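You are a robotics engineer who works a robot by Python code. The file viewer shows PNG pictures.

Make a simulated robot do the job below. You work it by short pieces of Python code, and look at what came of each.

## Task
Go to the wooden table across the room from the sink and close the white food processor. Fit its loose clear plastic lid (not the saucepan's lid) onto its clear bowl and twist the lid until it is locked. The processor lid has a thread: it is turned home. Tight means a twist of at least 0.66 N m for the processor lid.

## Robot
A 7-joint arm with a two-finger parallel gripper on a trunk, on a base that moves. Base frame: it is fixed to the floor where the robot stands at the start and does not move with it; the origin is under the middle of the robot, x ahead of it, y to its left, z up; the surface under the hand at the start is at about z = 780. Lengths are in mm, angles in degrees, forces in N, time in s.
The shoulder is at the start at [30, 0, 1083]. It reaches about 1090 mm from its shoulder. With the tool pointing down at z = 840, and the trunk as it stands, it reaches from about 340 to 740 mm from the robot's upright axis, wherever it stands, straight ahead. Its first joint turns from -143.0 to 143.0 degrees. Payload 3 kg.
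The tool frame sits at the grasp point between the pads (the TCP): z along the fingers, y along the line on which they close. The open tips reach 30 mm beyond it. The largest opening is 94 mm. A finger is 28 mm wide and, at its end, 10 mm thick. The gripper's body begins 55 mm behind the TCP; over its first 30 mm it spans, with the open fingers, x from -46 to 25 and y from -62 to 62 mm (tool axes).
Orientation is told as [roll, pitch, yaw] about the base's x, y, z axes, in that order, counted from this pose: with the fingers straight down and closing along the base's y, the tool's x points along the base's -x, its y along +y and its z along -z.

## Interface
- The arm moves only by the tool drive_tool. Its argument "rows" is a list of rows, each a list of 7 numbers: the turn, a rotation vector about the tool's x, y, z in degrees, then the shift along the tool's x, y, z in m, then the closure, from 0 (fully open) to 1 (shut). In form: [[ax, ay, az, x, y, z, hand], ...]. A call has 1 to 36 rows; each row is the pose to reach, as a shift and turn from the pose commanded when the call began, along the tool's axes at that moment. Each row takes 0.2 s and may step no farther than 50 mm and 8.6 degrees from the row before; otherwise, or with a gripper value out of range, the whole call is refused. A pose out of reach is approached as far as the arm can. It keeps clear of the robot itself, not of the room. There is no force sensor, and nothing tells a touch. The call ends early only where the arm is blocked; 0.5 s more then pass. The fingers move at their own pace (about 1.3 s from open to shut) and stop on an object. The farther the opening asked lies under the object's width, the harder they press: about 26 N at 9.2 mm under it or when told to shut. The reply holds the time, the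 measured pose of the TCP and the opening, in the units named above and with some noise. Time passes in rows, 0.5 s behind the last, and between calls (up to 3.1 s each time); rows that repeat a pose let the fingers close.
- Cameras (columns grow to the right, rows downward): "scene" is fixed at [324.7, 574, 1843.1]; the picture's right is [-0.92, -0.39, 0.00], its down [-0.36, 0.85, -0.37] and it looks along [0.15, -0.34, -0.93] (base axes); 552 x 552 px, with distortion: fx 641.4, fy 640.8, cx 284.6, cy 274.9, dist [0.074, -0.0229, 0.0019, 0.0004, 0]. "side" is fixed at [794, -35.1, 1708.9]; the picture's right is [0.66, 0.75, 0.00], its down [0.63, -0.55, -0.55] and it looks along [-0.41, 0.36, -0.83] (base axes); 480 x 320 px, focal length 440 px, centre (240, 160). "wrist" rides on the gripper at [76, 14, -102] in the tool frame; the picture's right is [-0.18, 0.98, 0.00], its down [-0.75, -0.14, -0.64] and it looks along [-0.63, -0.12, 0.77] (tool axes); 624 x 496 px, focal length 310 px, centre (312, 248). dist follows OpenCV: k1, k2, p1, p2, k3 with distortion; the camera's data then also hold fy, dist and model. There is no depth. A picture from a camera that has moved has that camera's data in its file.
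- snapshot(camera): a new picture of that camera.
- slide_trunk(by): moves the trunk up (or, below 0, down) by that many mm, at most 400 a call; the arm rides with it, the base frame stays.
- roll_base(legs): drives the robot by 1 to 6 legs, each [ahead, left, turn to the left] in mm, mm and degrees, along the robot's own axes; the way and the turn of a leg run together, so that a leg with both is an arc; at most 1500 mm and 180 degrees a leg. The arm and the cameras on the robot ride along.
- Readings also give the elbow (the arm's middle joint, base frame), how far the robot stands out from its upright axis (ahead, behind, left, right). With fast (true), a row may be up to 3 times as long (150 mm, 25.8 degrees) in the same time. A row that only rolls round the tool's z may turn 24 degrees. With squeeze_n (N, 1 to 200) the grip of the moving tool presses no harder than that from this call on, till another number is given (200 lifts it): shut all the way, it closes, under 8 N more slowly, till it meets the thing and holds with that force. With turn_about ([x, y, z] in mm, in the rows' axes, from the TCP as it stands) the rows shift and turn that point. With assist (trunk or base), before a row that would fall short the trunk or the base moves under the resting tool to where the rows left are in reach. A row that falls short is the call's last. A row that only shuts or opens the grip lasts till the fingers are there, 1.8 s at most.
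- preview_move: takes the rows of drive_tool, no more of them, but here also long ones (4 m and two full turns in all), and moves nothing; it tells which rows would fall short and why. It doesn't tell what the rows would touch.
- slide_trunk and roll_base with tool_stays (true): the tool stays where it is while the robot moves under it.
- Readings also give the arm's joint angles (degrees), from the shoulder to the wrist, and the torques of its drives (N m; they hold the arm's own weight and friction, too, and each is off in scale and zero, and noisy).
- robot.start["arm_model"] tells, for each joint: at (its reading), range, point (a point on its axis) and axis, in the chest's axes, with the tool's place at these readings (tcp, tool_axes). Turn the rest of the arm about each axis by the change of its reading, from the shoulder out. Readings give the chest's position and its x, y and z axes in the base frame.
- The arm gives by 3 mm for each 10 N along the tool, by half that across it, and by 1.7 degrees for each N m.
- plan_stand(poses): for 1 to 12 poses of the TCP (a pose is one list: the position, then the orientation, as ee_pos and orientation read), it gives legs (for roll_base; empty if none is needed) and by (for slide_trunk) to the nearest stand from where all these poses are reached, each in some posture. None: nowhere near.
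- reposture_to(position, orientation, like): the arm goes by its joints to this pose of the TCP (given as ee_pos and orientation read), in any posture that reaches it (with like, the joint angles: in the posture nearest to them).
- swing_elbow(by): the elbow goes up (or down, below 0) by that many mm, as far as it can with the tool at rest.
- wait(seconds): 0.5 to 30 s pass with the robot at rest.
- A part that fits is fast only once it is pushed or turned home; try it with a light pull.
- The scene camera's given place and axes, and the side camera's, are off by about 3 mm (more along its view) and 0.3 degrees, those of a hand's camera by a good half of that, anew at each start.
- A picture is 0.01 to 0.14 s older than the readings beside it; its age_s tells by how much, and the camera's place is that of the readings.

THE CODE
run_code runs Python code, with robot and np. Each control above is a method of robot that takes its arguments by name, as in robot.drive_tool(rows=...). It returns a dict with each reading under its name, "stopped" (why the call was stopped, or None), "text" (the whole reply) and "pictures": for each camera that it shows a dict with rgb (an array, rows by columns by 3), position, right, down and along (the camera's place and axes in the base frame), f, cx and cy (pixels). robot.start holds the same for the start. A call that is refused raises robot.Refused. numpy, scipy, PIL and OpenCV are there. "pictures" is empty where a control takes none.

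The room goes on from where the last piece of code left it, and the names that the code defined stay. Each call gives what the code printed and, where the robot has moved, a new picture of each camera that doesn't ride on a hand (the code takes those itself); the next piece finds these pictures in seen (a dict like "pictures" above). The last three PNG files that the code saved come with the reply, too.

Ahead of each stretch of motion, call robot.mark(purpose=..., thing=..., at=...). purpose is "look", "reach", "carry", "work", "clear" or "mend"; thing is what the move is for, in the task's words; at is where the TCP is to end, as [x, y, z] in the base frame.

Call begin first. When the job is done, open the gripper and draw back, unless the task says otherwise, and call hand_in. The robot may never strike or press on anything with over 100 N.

Request:
begin()

```text
The code runs in /workdir/runs/start0.
t: 0.0
ee_pos: [485.5, 230.9, 1231.8]
orientation: [-0.1, 0.1, 0.0]
opening: 94.3
joint angles: [-30.0, 8.7, 2.8, 19.5, -5.2, 25.2, 28.9]
joint torques: [0.56, -14.82, -0.46, -4.37, 0.05, 0.05, -0.2]
elbow: [302.1, 128.3, 1563.7]
trunk travel left (down, up): [-175.0, 215.0]
robot x, y, heading: [-3.3, 0.8, -0.0]
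stands out: [553.0, 265.0, 295.0, 235.0]
chest position: [2.2, 2.9, 1167.7]
chest axes: [[1.0, 0.0, -0.002], [0.0, 1.0, -0.0019], [0.002, 0.0019, 1.0]]
at 0 s; pictures: scene, side
```

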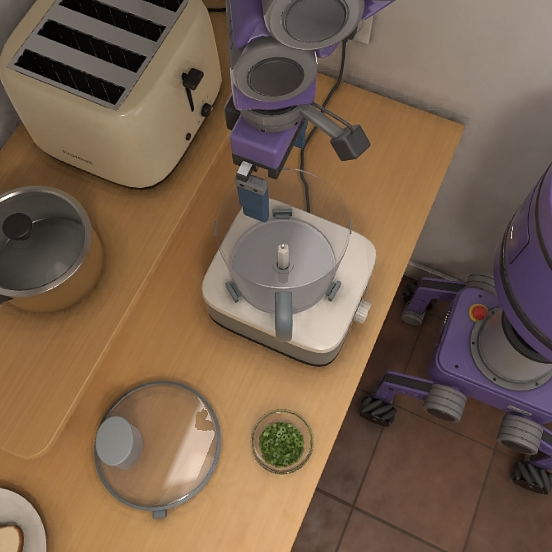

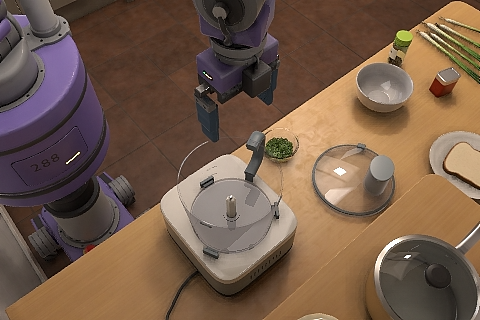

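```python
import numpy as np, cv2, json
from PIL import Image
print(robot.start.keys())
for k,v in robot.start.items():
    if k!='pictures': print(k, v)
for c,p in robot.start['pictures'].items():
    print(c,{k:v for k,v in p.items() if k!='rgb'})
r=robot.snapshot(camera='wrist')
print(r.keys())
p=r['pictures']['wrist']
print({k:v for k,v in p.items() if k!='rgb'})
Image.fromarray(p['rgb']).resize((1248,992),Image.LANCZOS).save('w0.png')
W0=p
S0=robot.start['pictures']['scene']; D0=robot.start['pictures']['side']
Image.fromarray(S0['rgb']).resize((1656,1656),Image.LANCZOS).save('s0.png')
Image.fromarray(D0['rgb']).resize((1440,960),Image.LANCZOS).save('d0.png')
```

```text
dict_keys(['stopped', 'text', 't', 'ee_pos', 'orientation', 'opening', 'joint angles', 'joint torques', 'elbow', 'trunk travel left (down, up)', 'robot x, y, heading', 'stands out', 'chest position', 'chest axes', 'pictures', 'arm_model'])
stopped None
text t: 0.0
ee_pos: [485.5, 230.9, 1231.8]
orientation: [-0.1, 0.1, 0.0]
opening: 94.3
joint angles: [-30.0, 8.7, 2.8, 19.5, -5.2, 25.2, 28.9]
joint torques: [0.56, -14.82, -0.46, -4.37, 0.05, 0.05, -0.2]
elbow: [302.1, 128.3, 1563.7]
trunk travel left (down, up): [-175.0, 215.0]
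robot x, y, heading: [-3.3, 0.8, -0.0]
stands out: [553.0, 265.0, 295.0, 235.0]
chest position: [2.2, 2.9, 1167.7]
chest axes: [[1.0, 0.0, -0.002], [0.0, 1.0, -0.0019], [0.002, 0.0019, 1.0]]
t 0.0
ee_pos [485.5, 230.9, 1231.8]
orientation [-0.1, 0.1, 0.0]
opening 94.3
joint angles [-30.0, 8.7, 2.8, 19.5, -5.2, 25.2, 28.9]
joint torques [0.56, -14.82, -0.46, -4.37, 0.05, 0.05, -0.2]
elbow [302.1, 128.3, 1563.7]
trunk travel left (down, up) [-175.0, 215.0]
robot x, y, heading [-3.3, 0.8, -0.0]
stands out [553.0, 265.0, 295.0, 235.0]
chest position [2.2, 2.9, 1167.7]
chest axes [[1.0, 0.0, -0.002], [0.0, 1.0, -0.0019], [0.002, 0.0019, 1.0]]
arm_model {'at': [-30.04, 8.72, 2.8, 19.54, -5.17, 25.18, 28.87], 'range': [[-141.0, 141.0], [-24.0, 37.0], [-36.0, 36.0], [-17.0, 37.0], [-164.0, 164.0], [-39.0, 39.0], [-172.0, 172.0]], 'point': [[27.8, -2.1, -84.1], [54.0, 12.9, 133.4], [107.4, 39.9, 255.9], [298.2, 125.2, 399.1], [356.1, 157.1, 382.3], [479.5, 225.2, 262.5], [479.7, 225.4, 202.5]], 'axis': [[0.002, 0.0019, -1.0], [-1.5017, 2.5971, 0.002], [1.5558, 0.9002, -0.877], [-1.8444, 3.5317, 0.3533], [0.8489, 0.4679, -0.2457], [-1.4475, 2.6277, 0.003], [0.0031, 0.0029, -1.0]], 'slides': [False, False, False, False, False, False, False], 'tcp': [480.1, 225.7, 67.5], 'tool_axes': [[-1.0, 0.0003, -0.0031], [0.0003, 1.0, 0.0029], [0.0031, 0.0029, -1.0]]}
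scene {'position': array([ 324.7,  574. , 1843.1]), 'right': array([-0.9204, -0.3909,  0.    ]), 'down': array([-0.3628,  0.8542, -0.3724]), 'along': array([ 0.1456, -0.3428, -0.9281]), 'f': 641.4, 'cx': 284.6, 'cy': 274.9, 'fy': 640.8, 'dist': array([ 0.074 , -0.0229,  0.0019,  0.0004,  0.    ]), 'model': 'radial', 'age_s': 0.074}
wrist {'position': array([ 408.8,  244.8, 1334.4]), 'right': array([ 0.1847,  0.9827, -0.0016]), 'down': array([ 0.754 , -0.1407,  0.6416]), 'along': array([ 0.6305, -0.1197, -0.767 ]), 'f': 310.0, 'cx': 312.0, 'cy': 248.0, 'age_s': 0.035}
side {'position': array([ 794. ,  -35.1, 1708.9]), 'right': array([0.658, 0.753, 0.   ]), 'down': array([ 0.6286, -0.5493, -0.5507]), 'along': array([-0.4147,  0.3623, -0.8347]), 'f': 439.6, 'cx': 240.0, 'cy': 160.0, 'age_s': 0.067}
dict_keys(['stopped', 'text', 'taken', 'pictures'])
{'position': array([ 408.8,  244.8, 1334.4]), 'right': array([ 0.1847,  0.9827, -0.0016]), 'down': array([ 0.754 , -0.1407,  0.6416]), 'along': array([ 0.6305, -0.1197, -0.767 ]), 'f': 310.0, 'cx': 312.0, 'cy': 248.0, 'age_s': 0.035}
at 0 s; pictures: w0.png, s0.png, d0.png
```

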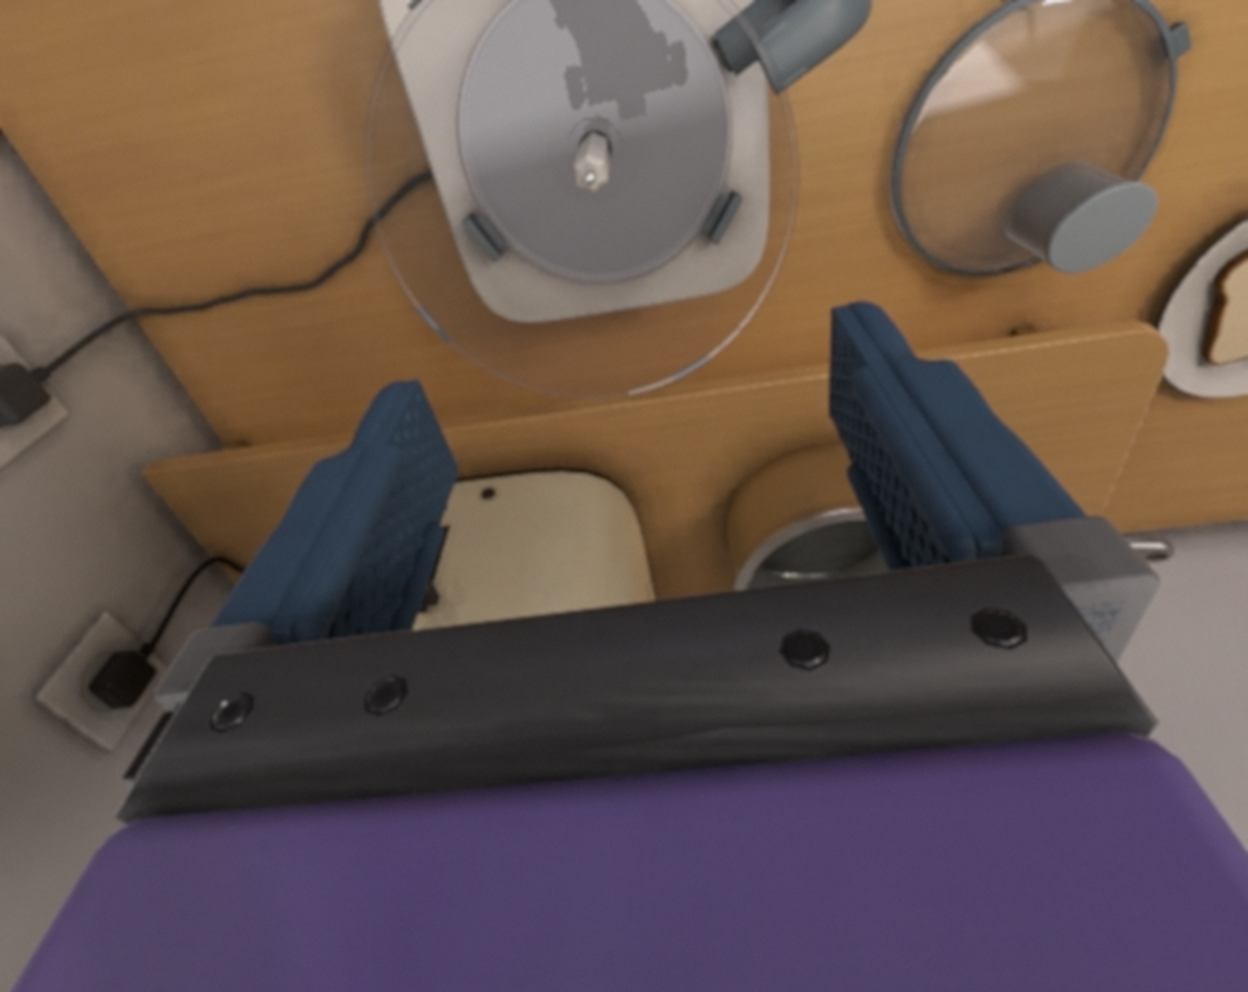

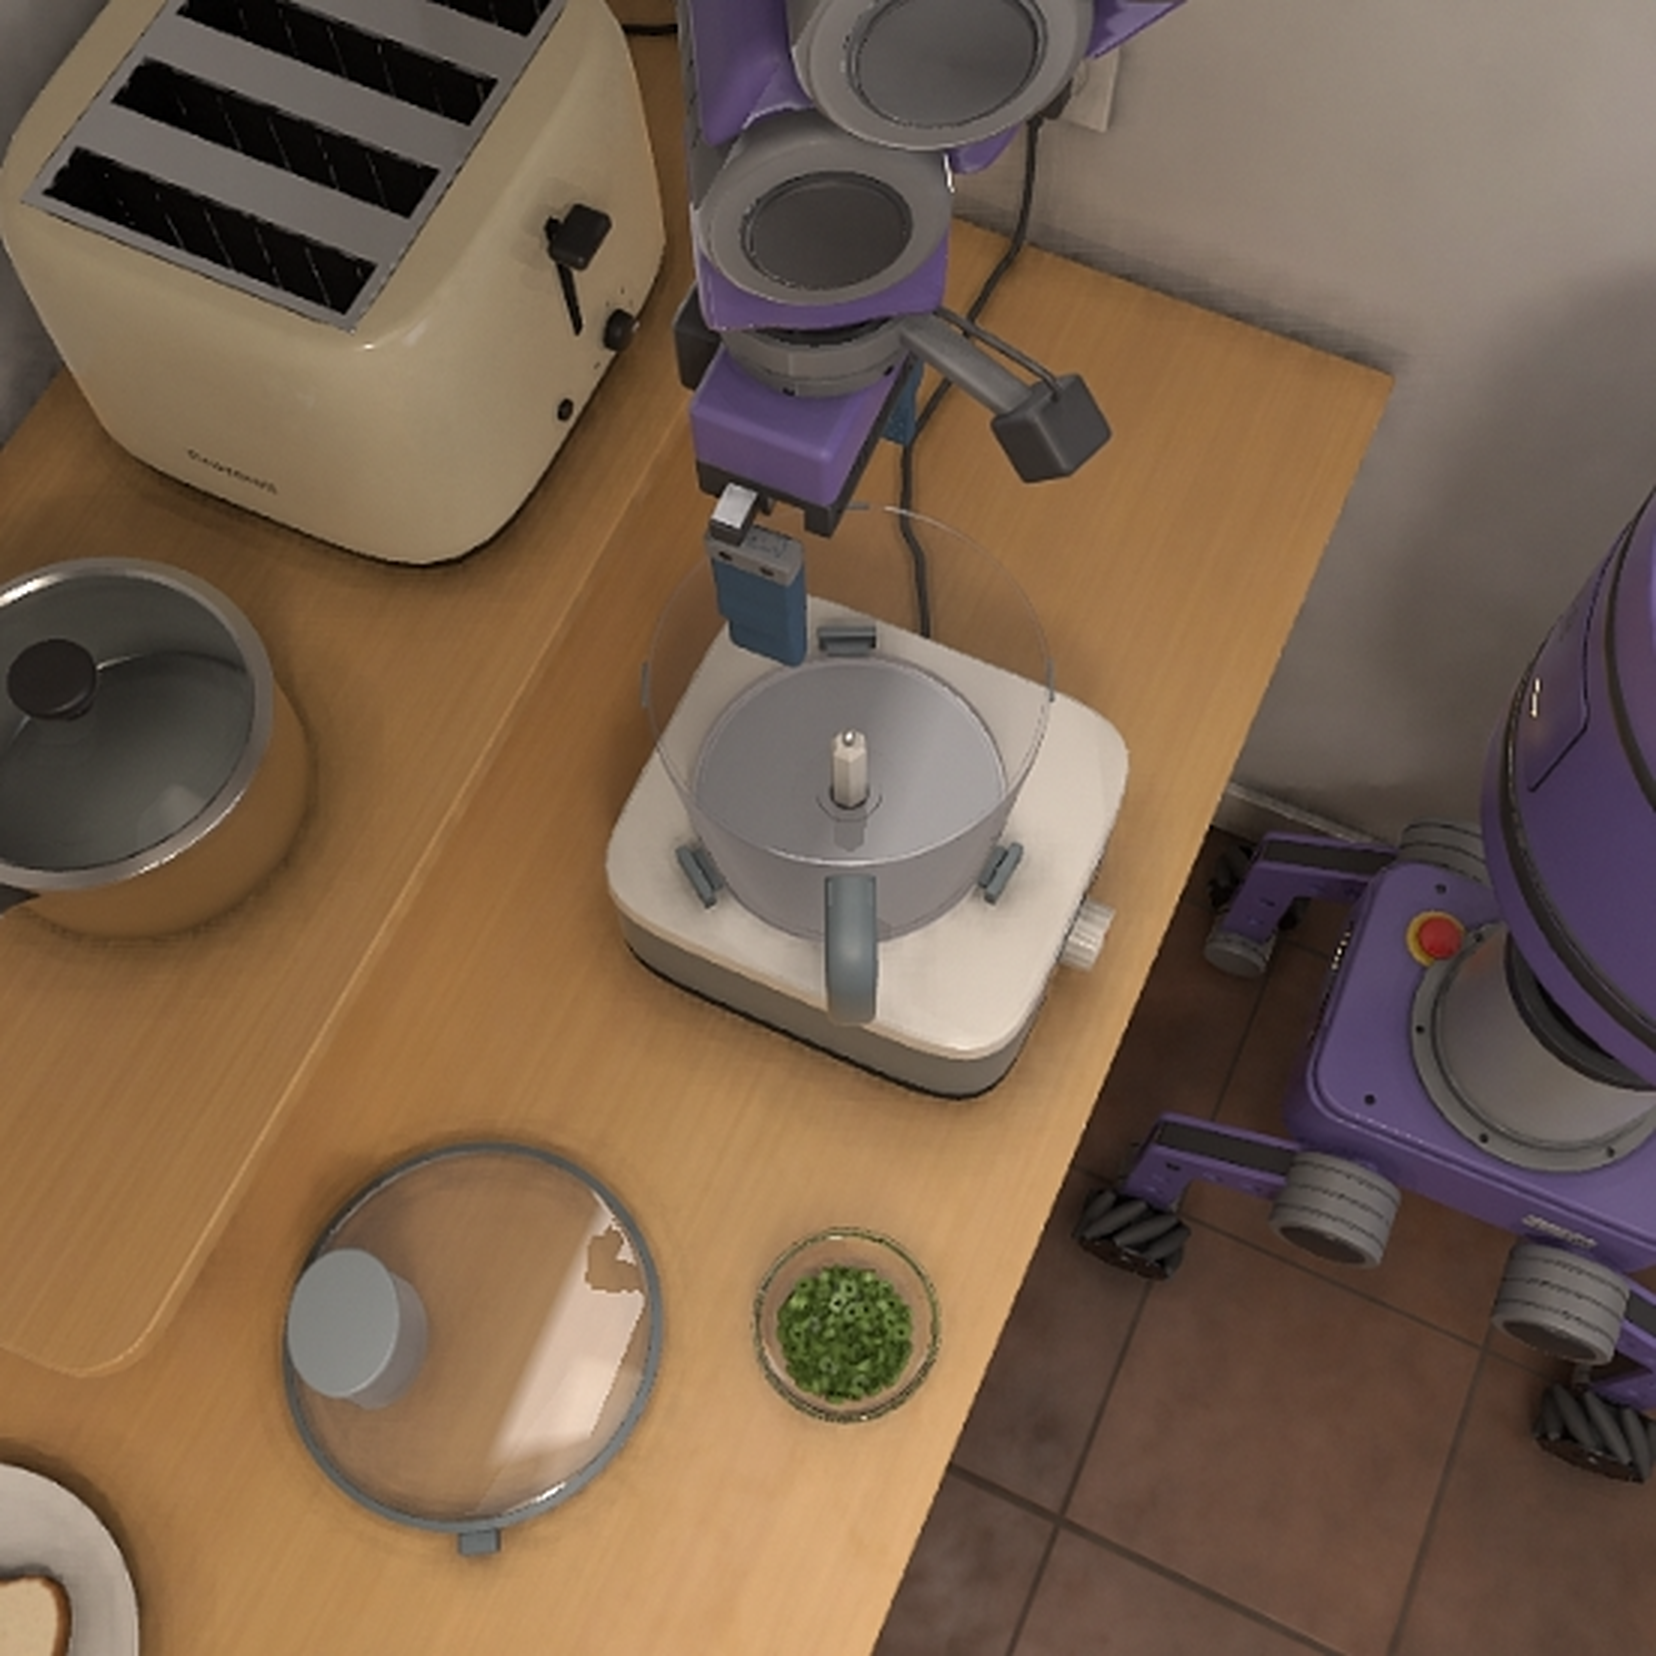

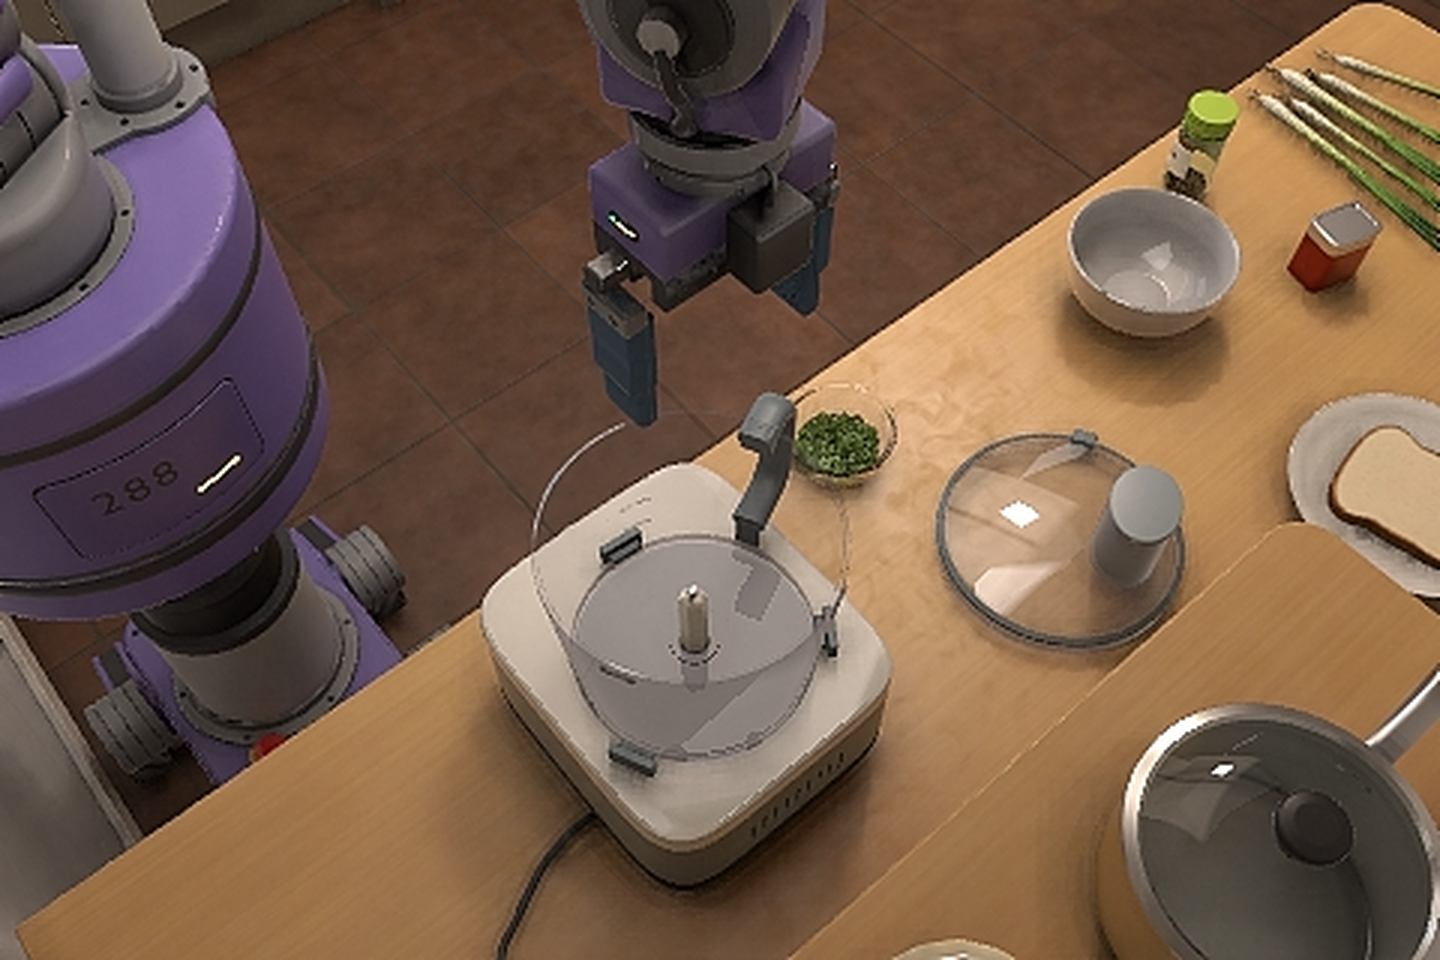

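```python
from scipy.spatial.transform import Rotation as Rot
from scipy.optimize import least_squares
def camR(c):
    R=np.array([c['right'],c['down'],c['along']],float)
    U,_,Vt=np.linalg.svd(R); return U@Vt
def camK(c): return np.array([[c['f'],0,c['cx']],[0,c.get('fy',c['f']),c['cy']],[0,0,1.]])
def camD(c): return np.array(c.get('dist',np.zeros(5)),float)
def proj(c,P):
    P=np.atleast_2d(np.array(P,float)); Q=(P-c['position'])@camR(c).T
    uv,_=cv2.projectPoints(Q.reshape(-1,1,3),np.zeros(3),np.zeros(3),camK(c),camD(c))
    return uv.reshape(-1,2)
def ray(c,uv):
    uv=np.atleast_2d(np.array(uv,float))
    n=cv2.undistortPoints(uv.reshape(-1,1,2),camK(c),camD(c)).reshape(-1,2)
    d=np.c_[n,np.ones(len(n))]@camR(c); return d/np.linalg.norm(d,axis=1)[:,None]
def onz(c,uv,z):
    d=ray(c,uv); t=(z-c['position'][2])/d[:,2]; return c['position']+d*t[:,None]
def tri(obs):
    A=np.zeros((3,3));b=np.zeros(3)
    for c,uv in obs:
        d=ray(c,uv)[0];M=np.eye(3)-np.outer(d,d);A+=M;b+=M@c['position']
    P=np.linalg.solve(A,b)
    return P,[np.round(proj(c,P)[0]-uv,1) for c,uv in obs]
def crop(c,box,s,name,pts=None,gain=None):
    x0,y0,x1,y1=box
    im=Image.fromarray(c['rgb']).crop(box).resize(((x1-x0)*s,(y1-y0)*s),Image.BICUBIC)
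    a=np.array(im)
    if gain: a=np.clip(a.astype(float)*gain,0,255).astype(np.uint8)
    if pts is not None:
        for u,v in pts:
            cv2.circle(a,(int(round((u-x0+.5)*s-.5)),int(round((v-y0+.5)*s-.5))),1,(255,0,0),-1)
    Image.fromarray(a).save(name)
crop(S0,(190,150,390,370),6,'a.png')
crop(S0,(80,370,240,530),7,'b.png')
crop(D0,(150,110,410,300),6,'c.png')
```

```text
at 0 s; pictures: a.png, b.png, c.png
```

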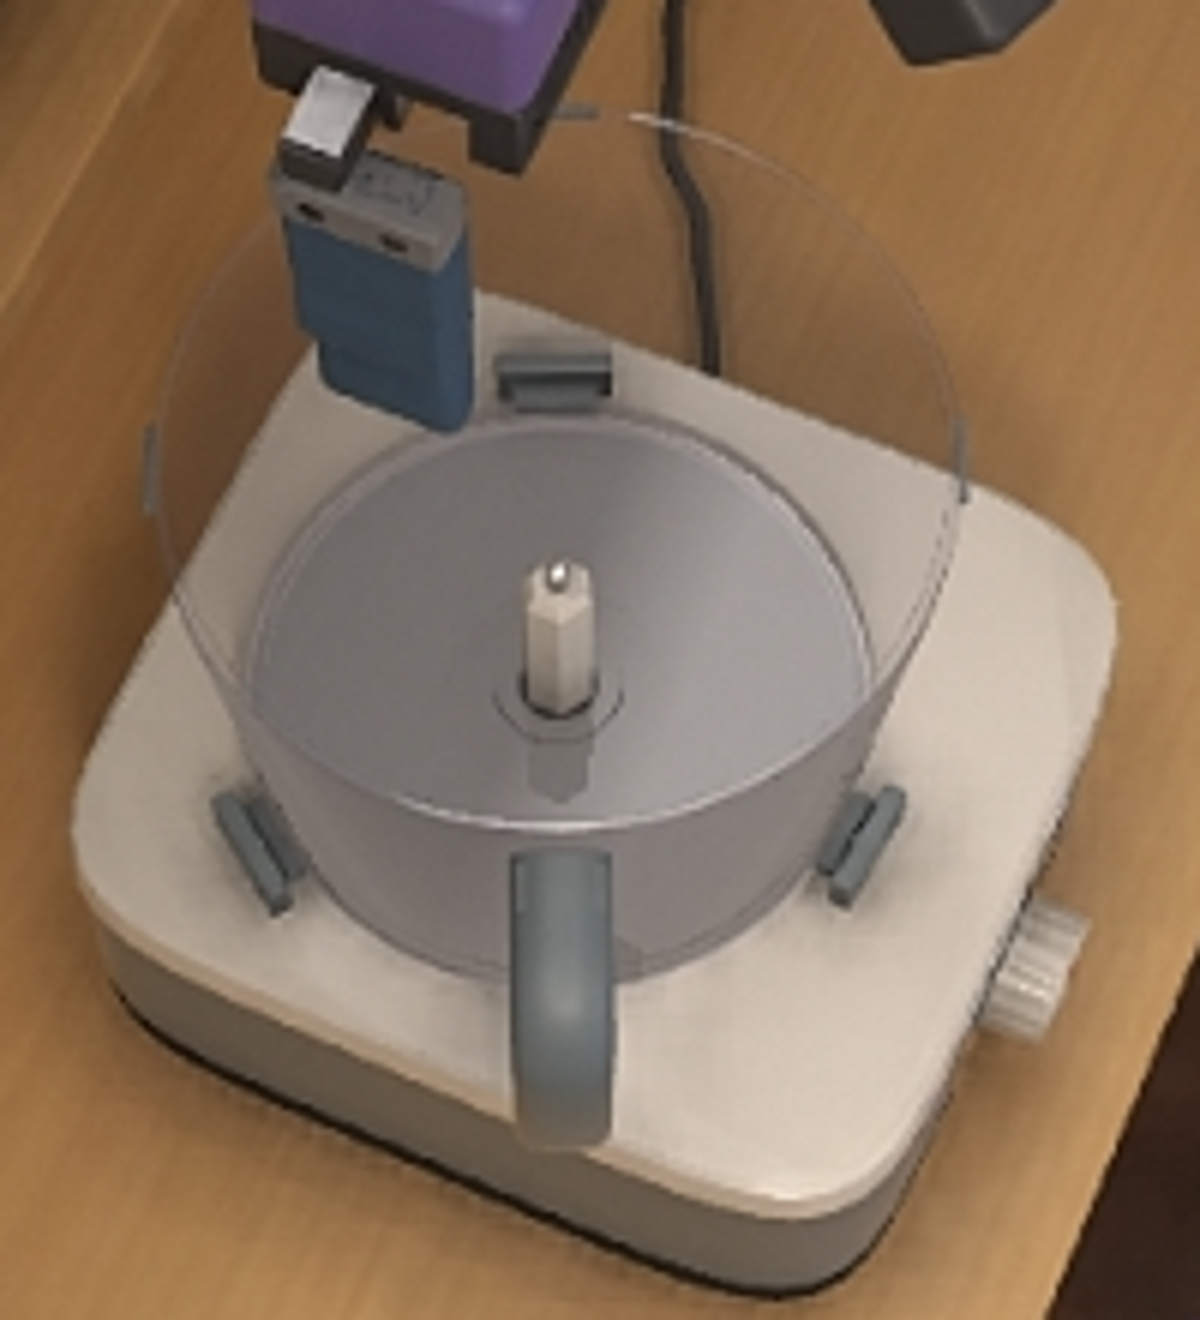

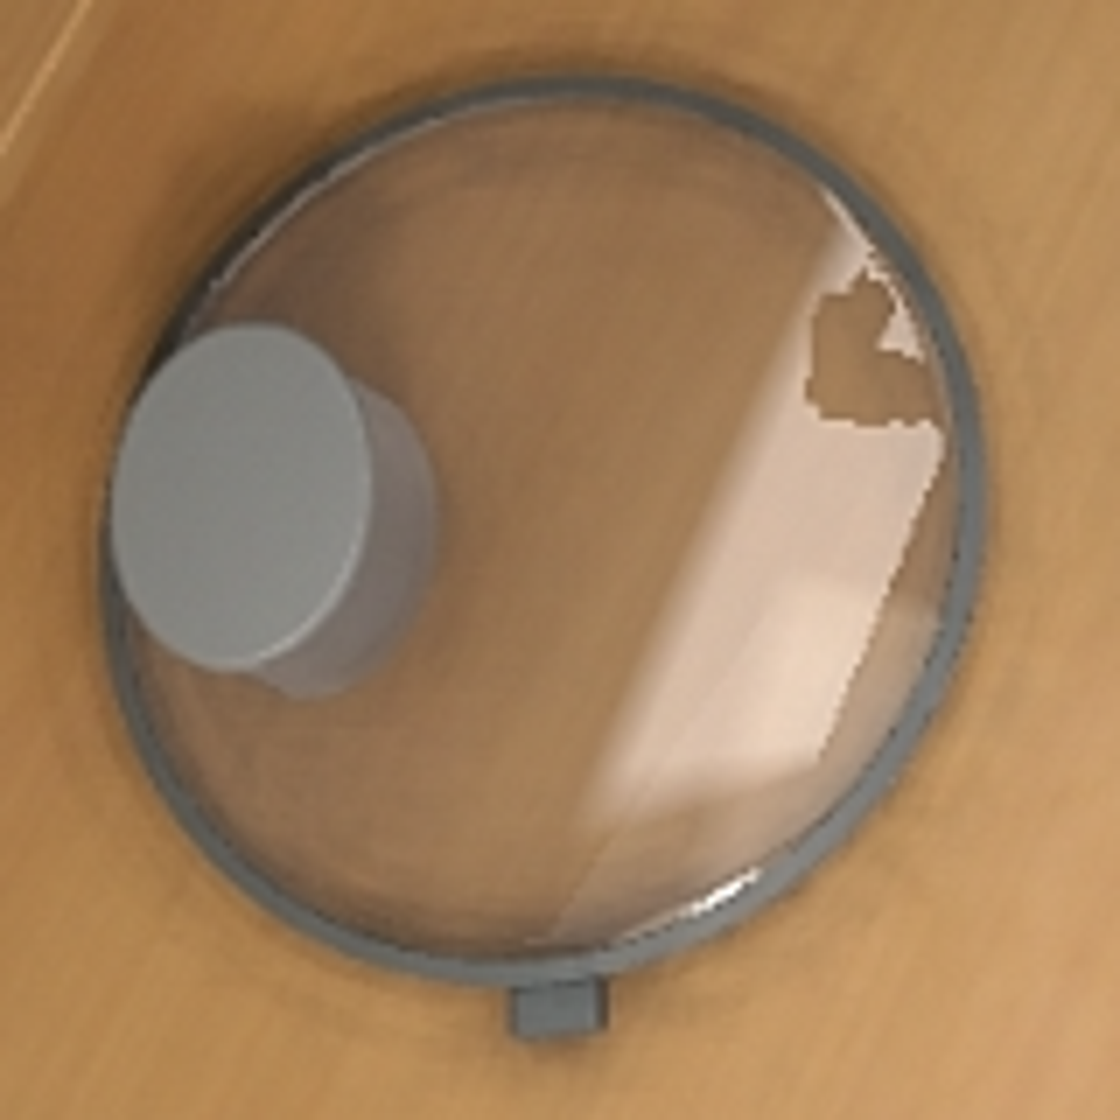

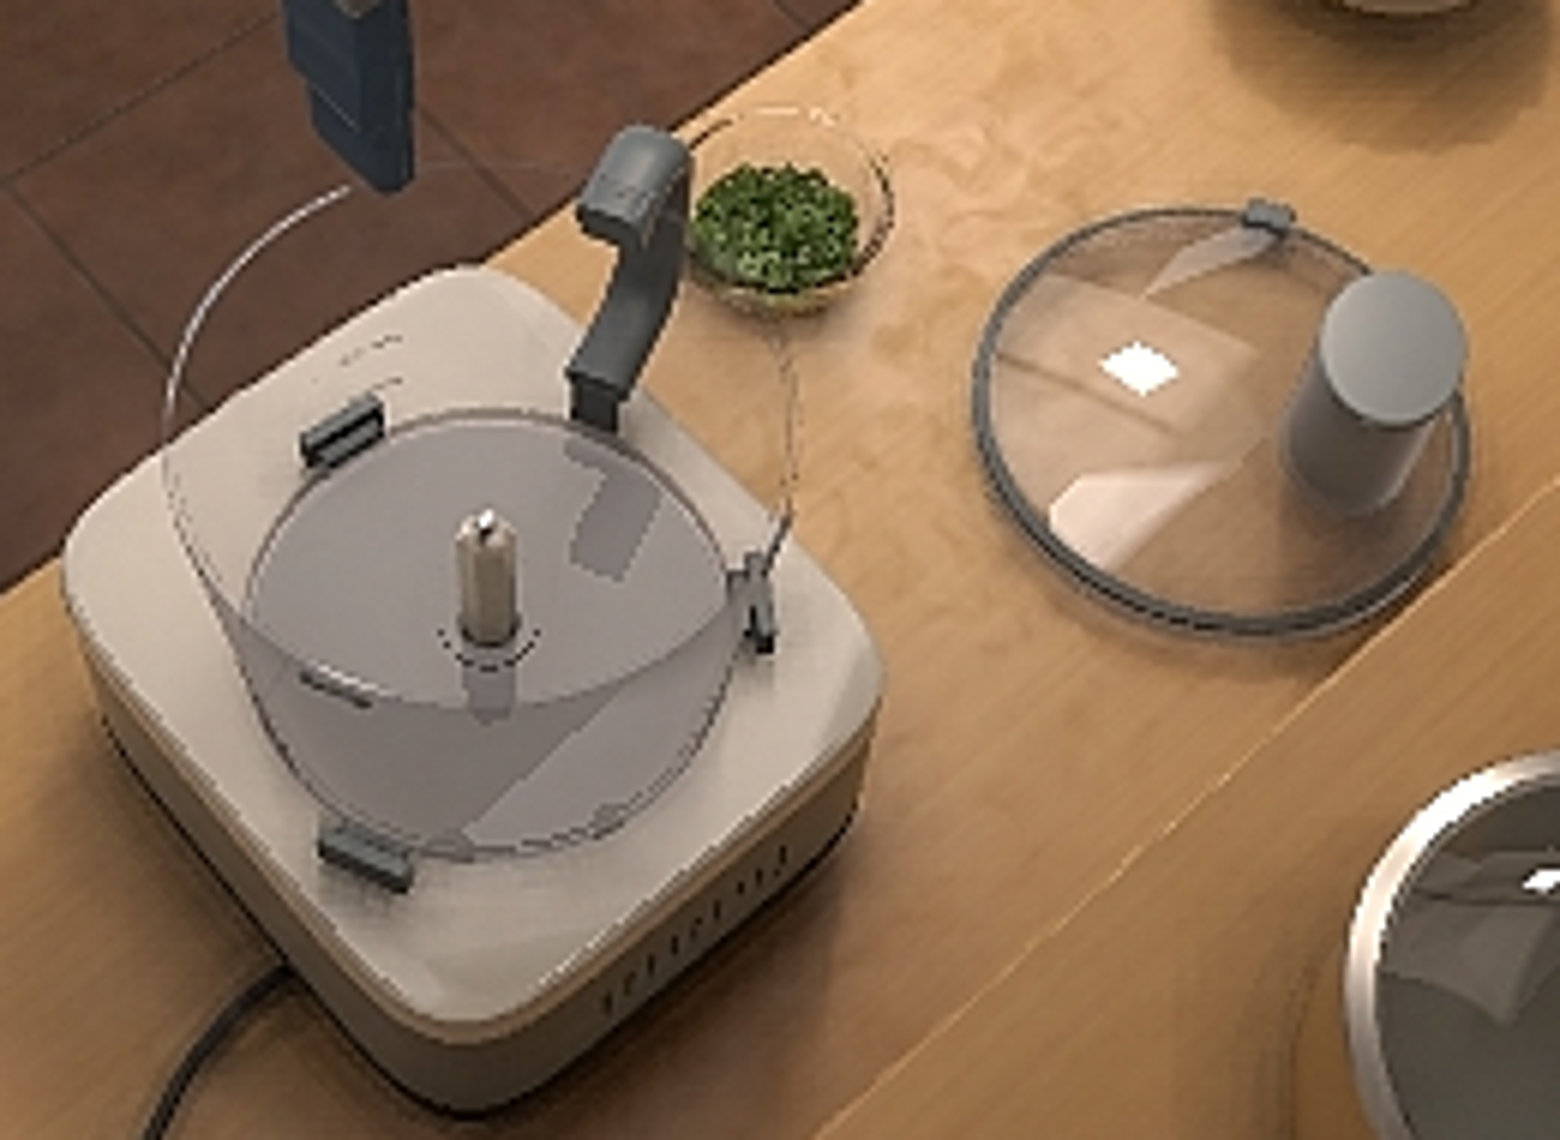

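```python
def avg(cam,n=6):
    ps=[robot.snapshot(camera=cam)['pictures'][cam] for _ in range(n)]
    p=dict(ps[-1]); p['rgb']=np.round(np.mean([q['rgb'] for q in ps],0)).astype(np.uint8)
    for k in ('position','right','down','along'):
        p[k]=np.mean([q[k] for q in ps],0)
    return p
S0=avg('scene');D0=avg('side');W0=avg('wrist')
print(W0['position'],S0['position'])
def px(box,s,x,y): return np.array([box[0]+(x+.5)/s-.5,box[1]+(y+.5)/s-.5])
A=((190,150),6);B=((80,370),7);C=((150,110),6);Wb=((0,0),2)
print('spindle',tri([(S0,px(*A,558,574)),(D0,px(*C,486,522)),(W0,px(*Wb,591,178))]))
print('spindle',tri([(S0,px(*A,558,574)),(D0,px(*C,486,522))]))
print('tube top',tri([(S0,px(*B,241,496)),(D0,px(*C,1393,348)),(W0,px(*Wb,1103,226))]))
print('tube top',tri([(S0,px(*B,241,496)),(D0,px(*C,1393,348))]))
print('tab',tri([(S0,px(*B,556,1010)),(D0,px(*C,1268,210)),(W0,px(*Wb,1181,38))]))
crop(W0,(420,0,624,160),7,'a.png')
crop(W0,(170,0,450,215),5,'b.png')
crop(D0,(300,130,410,230),12,'c.png')
```

```text
[ 408.8  244.8 1334.4] [ 324.7  574.  1843.1]
spindle (array([482.61856122, 212.95734348, 980.99213279]), [array([-0.8, -0.6]), array([-0.2,  0. ]), array([ 0.3, -1.5])])
spindle (array([481.8053066 , 213.28902009, 979.92312437]), [array([-0.4,  0.1]), array([-0.3, -0.1])])
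tube top (array([604.38803724, 553.50966847, 873.4823414 ]), [array([0.1, 0.1]), array([-0.2,  0.2]), array([0.5, 0.1])])
tube top (array([604.41170646, 553.59474748, 874.37245591]), [array([-0.1,  0. ]), array([-0.1, -0. ])])
tab (array([510.5540723 , 619.02250978, 800.89063163]), [array([ 0.4, -0.5]), array([0. , 0.6]), array([ 2., -1.])])
at 0 s; pictures: a.png, b.png, c.png
```

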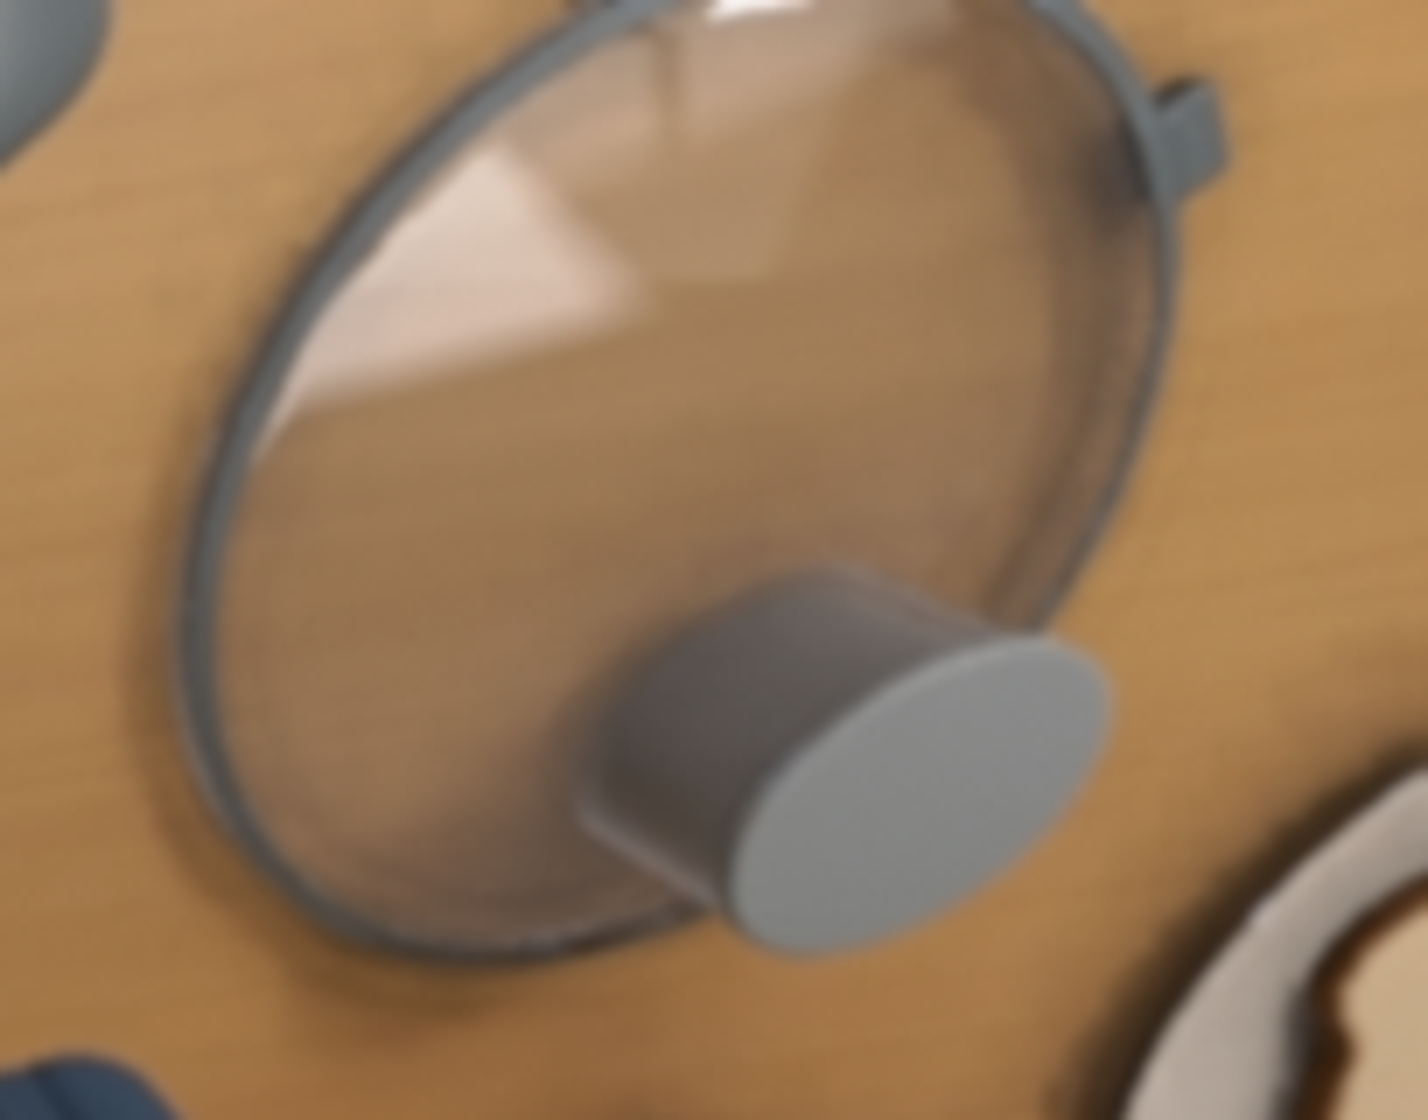

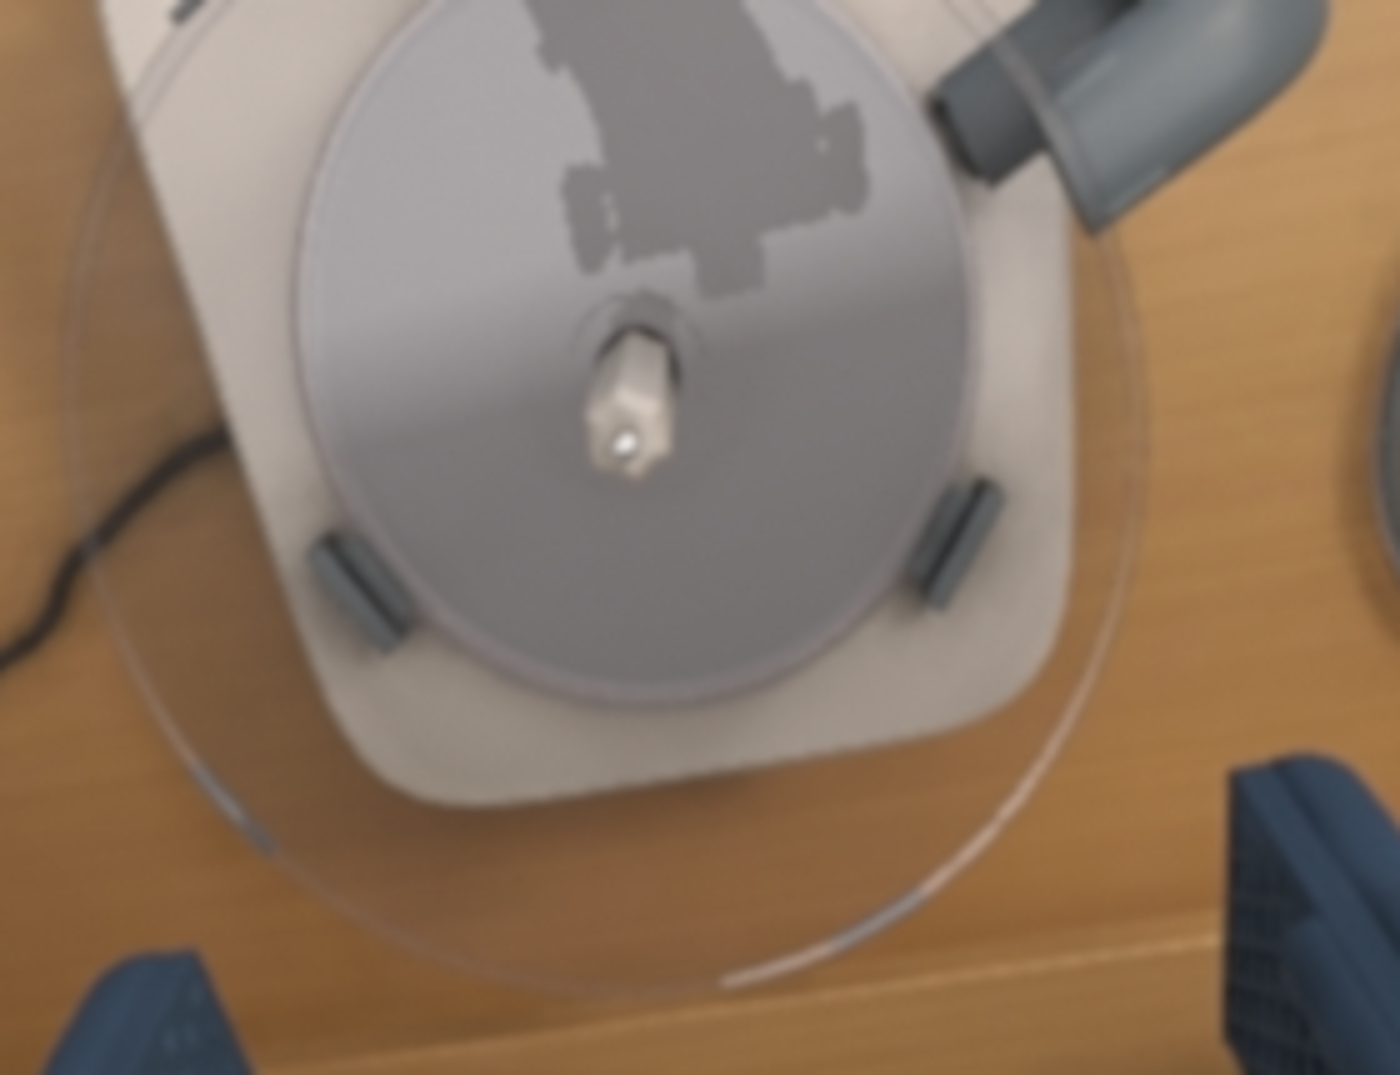

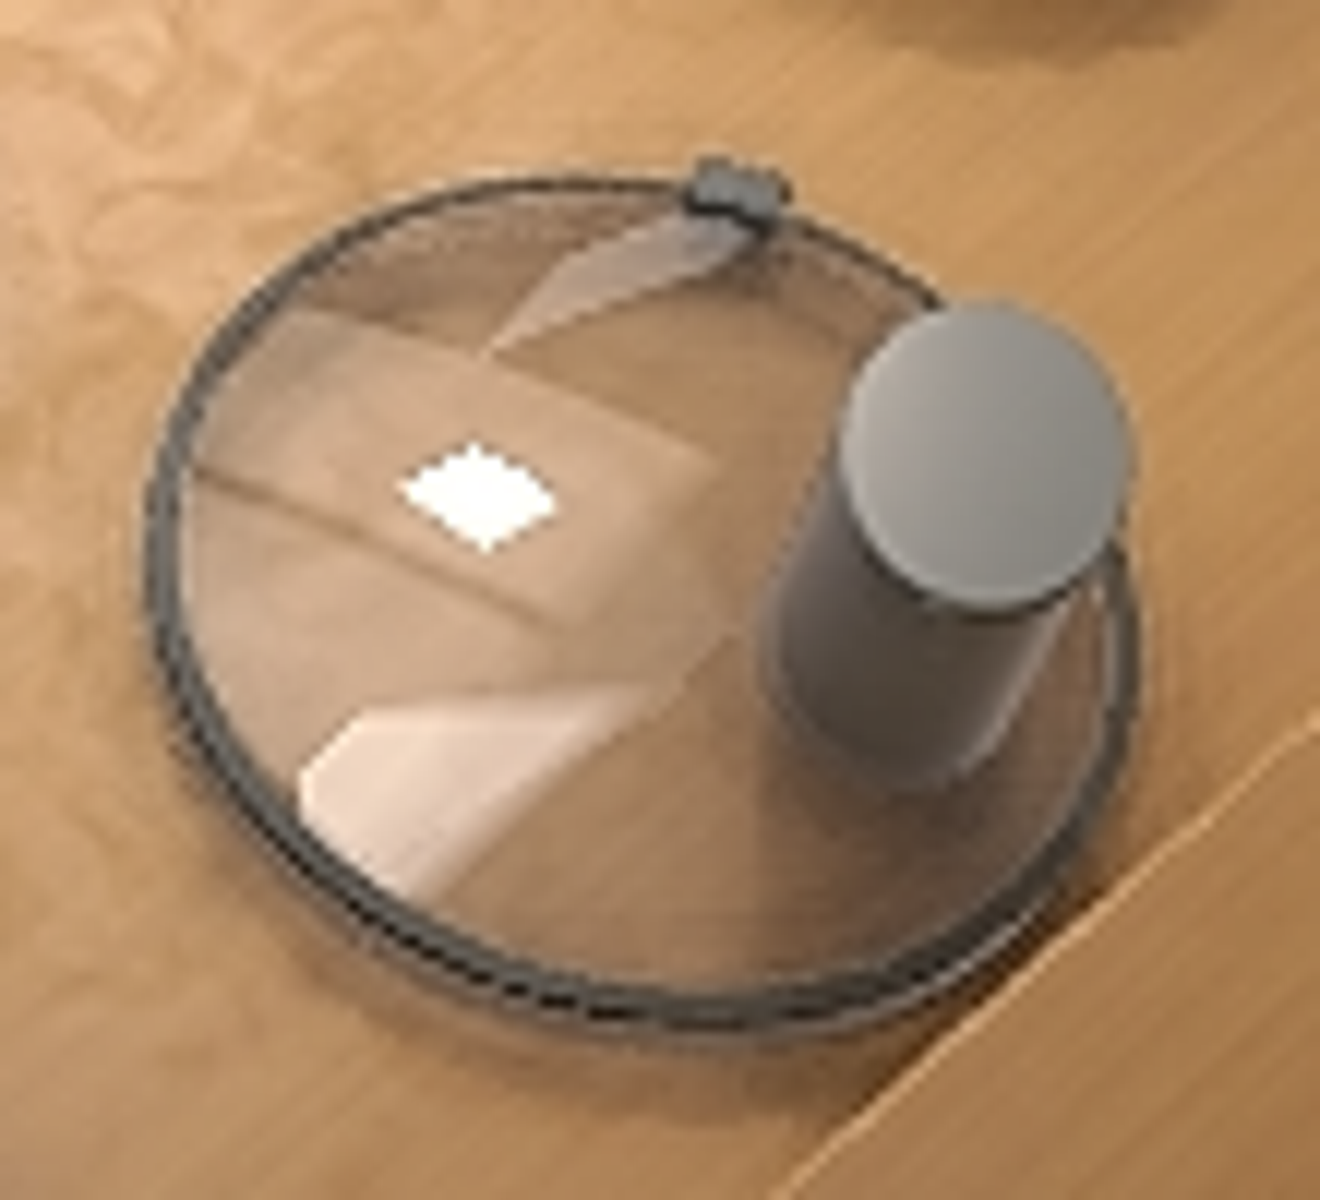

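```python
def P_(box,s,l): return np.array([px(box,s,*p) for p in l])
rimS=P_(*A,[(640,119),(700,131),(800,180),(900,275),(948,370),(957,470),(935,585),(880,685),(800,760),(700,808),(560,828),(450,815),(380,792),(290,740),(215,660),(172,570),(158,470),(180,350),(235,250)])
rimD=P_(*C,[(340,192),(270,235),(210,305),(175,390),(168,470),(195,560),(260,640),(330,680),(420,705),(490,710),(570,701),(650,672),(730,605),(785,510),(795,420),(780,340),(500,162)])
rimW=P_((170,0),5,[(730,983),(830,948),(925,890),(1010,805),(1080,690),(1128,540),(1138,400),(1110,250),(1030,85),(130,110),(85,230),(72,370),(90,540),(130,670),(200,775),(270,850),(400,940),(560,990)])
def fitcirc(obs,x0,fixz=None,fixr=None):
    def res(p):
        cx,cy,z,r=p
        if fixz is not None: z=fixz
        if fixr is not None: r=fixr
        out=[]
        th=np.linspace(0,2*np.pi,1441)
        Cc=np.c_[cx+r*np.cos(th),cy+r*np.sin(th),np.full_like(th,z)]
        for c,uv in obs:
            Q=onz(c,uv,z); d=Q[:,:2]-[cx,cy]; n=np.linalg.norm(d,axis=1)
            Pn=np.c_[[cx,cy]+d/n[:,None]*r,np.full(len(d),z)]
            # pixel normal distance
            t=np.c_[-d[:,1],d[:,0],np.zeros(len(d))]/n[:,None]
            a=proj(c,Pn);b=proj(c,Pn+t*.5);tt=(b-a);tt/=np.linalg.norm(tt,axis=1)[:,None]
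            e=uv-a; out.append(e[:,0]*tt[:,1]-e[:,1]*tt[:,0])
        return np.concatenate(out)
    s=least_squares(res,x0,loss='soft_l1',f_scale=.5)
    return np.round(s.x,1),round(float(np.sqrt(np.mean(s.fun**2))),2)
x0=[482,213,1050,85]
print(fitcirc([(S0,rimS),(D0,rimD),(W0,rimW)],x0))
print('SD',fitcirc([(S0,rimS),(D0,rimD)],x0))
print('SW',fitcirc([(S0,rimS),(W0,rimW)],x0))
print('DW',fitcirc([(D0,rimD),(W0,rimW)],x0))
# lid grey ring centre line
lS=P_(*B,[(590,86),(700,104),(800,160),(900,270),(958,400),(972,520),(950,660),(890,780),(800,875),(680,945),(520,972),(400,952),(280,897),(180,790),(125,670),(112,570),(220,272),(330,165),(450,105)])
lD=P_((300,130),12,[(560,183),(440,198),(330,252),(230,345),(170,470),(160,580),(200,720),(290,845),(420,940),(560,993),(700,1012),(850,995),(980,930),(1080,820),(1125,680),(1118,580),(900,275)])
lW=P_((420,0),7,[(600,15),(480,105),(350,235),(260,380),(208,520),(197,640),(225,790),(300,900),(400,953),(500,960),(640,930),(1060,590),(1120,470),(1160,330),(1160,200),(1110,70)])
x0=[545,535,795,100]
print(fitcirc([(S0,lS),(D0,lD),(W0,lW)],x0))
print('SD',fitcirc([(S0,lS),(D0,lD)],x0))
print('SW',fitcirc([(S0,lS),(W0,lW)],x0))
print('DW',fitcirc([(D0,lD),(W0,lW)],x0))
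tS=P_(*B,[(258,323),(310,340),(350,385),(372,470),(360,550),(320,620),(270,660),(225,670),(170,650),(128,595),(112,510),(125,430),(160,370),(205,335)])
tD=P_((300,130),12,[(980,300),(1060,325),(1115,390),(1132,460),(1110,545),(1060,595),(1000,610),(920,590),(860,530),(840,450),(860,370),(915,318)])
tW=P_((420,0),7,[(1030,637),(1090,660),(1112,710),(1085,790),(1000,880),(900,937),(810,953),(750,925),(733,870),(760,795),(840,715),(940,655)])
for c,t in((S0,tS),(D0,tD),(W0,tW)):
    Q=onz(c,t,874.)
    print(cv2.fitEllipse(Q[:,:2].astype(np.float32)))
```

```text
(array([ 483.3,  211.7, 1044.5,   92.4]), 0.81)
SD (array([ 482. ,  212.1, 1043.8,   92.7]), 0.58)
SW (array([ 483.6,  211.2, 1043.2,   92.8]), 0.88)
DW (array([ 484. ,  211.5, 1045.5,   92.1]), 0.51)
(array([561.2, 528.3, 800. ,  96. ]), 0.96)
SD (array([560.4, 529. , 801.5,  95.9]), 0.66)
SW (array([562.2, 528.5, 797.5,  96.4]), 0.93)
DW (array([561.5, 524.5, 805.9,  95.6]), 0.6)
((604.604736328125, 552.8576049804688), (53.640689849853516, 70.17033386230469), 27.96183204650879)
((603.8777465820312, 554.544677734375), (53.53556823730469, 70.66150665283203), 29.55640411376953)
((605.7340087890625, 552.053466796875), (57.122802734375, 69.08838653564453), 23.06444549560547)
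at 0 s; pictures: none, as the robot has not moved
```

```python
def ell(cx,cy,z,a,b,ang,n=72):
    t=np.linspace(0,2*np.pi,n,endpoint=False);c,s=np.cos(np.radians(ang)),np.sin(np.radians(ang))
    x=a*np.cos(t);y=b*np.sin(t);return np.c_[cx+c*x-s*y,cy+s*x+c*y,np.full(n,z)]
M=np.vstack([ell(604.4,553.5,874,26.8,35.2,29),ell(604.4,553.5,808,25,33,29),ell(560.7,528.8,780,97,97,0,120),ell(560.7,528.8,801,98.5,98.5,0,120)])
crop(D0,(300,130,410,230),12,'c.png',proj(D0,M))
crop(W0,(420,0,624,160),7,'a.png',proj(W0,M))
print('handle inner corners',tri([(S0,px(*A,512,855)),(D0,px(*C,628,222)),(W0,px((170,0),5,1095,232))]),tri([(S0,px(*A,610,852)),(D0,px(*C,578,205)),(W0,px((170,0),5,1040,110))]))
print('lugs',[np.round(onz(S0,px(*A,*p),1040)[0]-[482.5,212,0],1) for p in[(150,470),(962,460),(570,113)]])
print('lug tri',tri([(S0,px(*A,570,113)),(D0,px(*C,337,690)),(W0,px((170,0),5,235,812))]),tri([(S0,px(*A,150,470)),(D0,px(*C,772,548)),(W0,px((170,0),5,878,920))]))
# table edge, shelf
print('edge',onz(S0,[(464,126),(291,551)],780))
print('shelf corner',tri([(S0,(33,458)),(D0,(432,174)),(W0,(576,166))]))
def bowlpose(yaw,z=1100):
    a=np.radians(yaw-90)
    return [482.5+50.2*np.cos(a),212+50.2*np.sin(a),z,0,0,yaw]
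poses=[[604.4,553.5,850,0,0,119],[604.4,553.5,950,0,0,119]]+[bowlpose(y) for y in (180,120,60,0,-60,-120)]+[bowlpose(180,1150)]
print(robot.plan_stand(poses=poses)['text'])
```

```text
handle inner corners (array([ 454.26268358,  300.27779897, 1031.10421867]), [array([ 0.6, -1.2]), array([1.2, 0.4]), array([ 0.6, -2.7])]) (array([ 436.2832317 ,  292.21486375, 1029.63110425]), [array([-1.1, -0.6]), array([-0.1,  0.1]), array([ 0.3, -2.9])])
lugs [array([  85.2,   38.6, 1040. ]), array([ -86.9,  -37.3, 1040. ]), array([  33. ,  -87.2, 1040. ])]
lug tri (array([ 519.41577192,  126.37751275, 1041.29052827]), [array([-2.9, -0.5]), array([-1.3, -0.5]), array([-0.5, -2.4])]) (array([ 568.63543945,  249.78673618, 1040.13682106]), [array([-0.4, -0.8]), array([ 0.3, -0.1]), array([-0. , -1.2])])
edge [[ 291.94845172 -244.21525032  780.        ]
 [ 307.66136031  589.66780255  780.        ]]
shelf corner (array([693.5663463 , 615.87184241, 881.39284898]), [array([ 2.7, -1.1]), array([0.6, 1.9]), array([ 4.5, -0.3])])
legs: [[75.0, 75.0, 0.0]]
by: 0.0
at 0 s; pictures: scene, side, c.png, a.png
```

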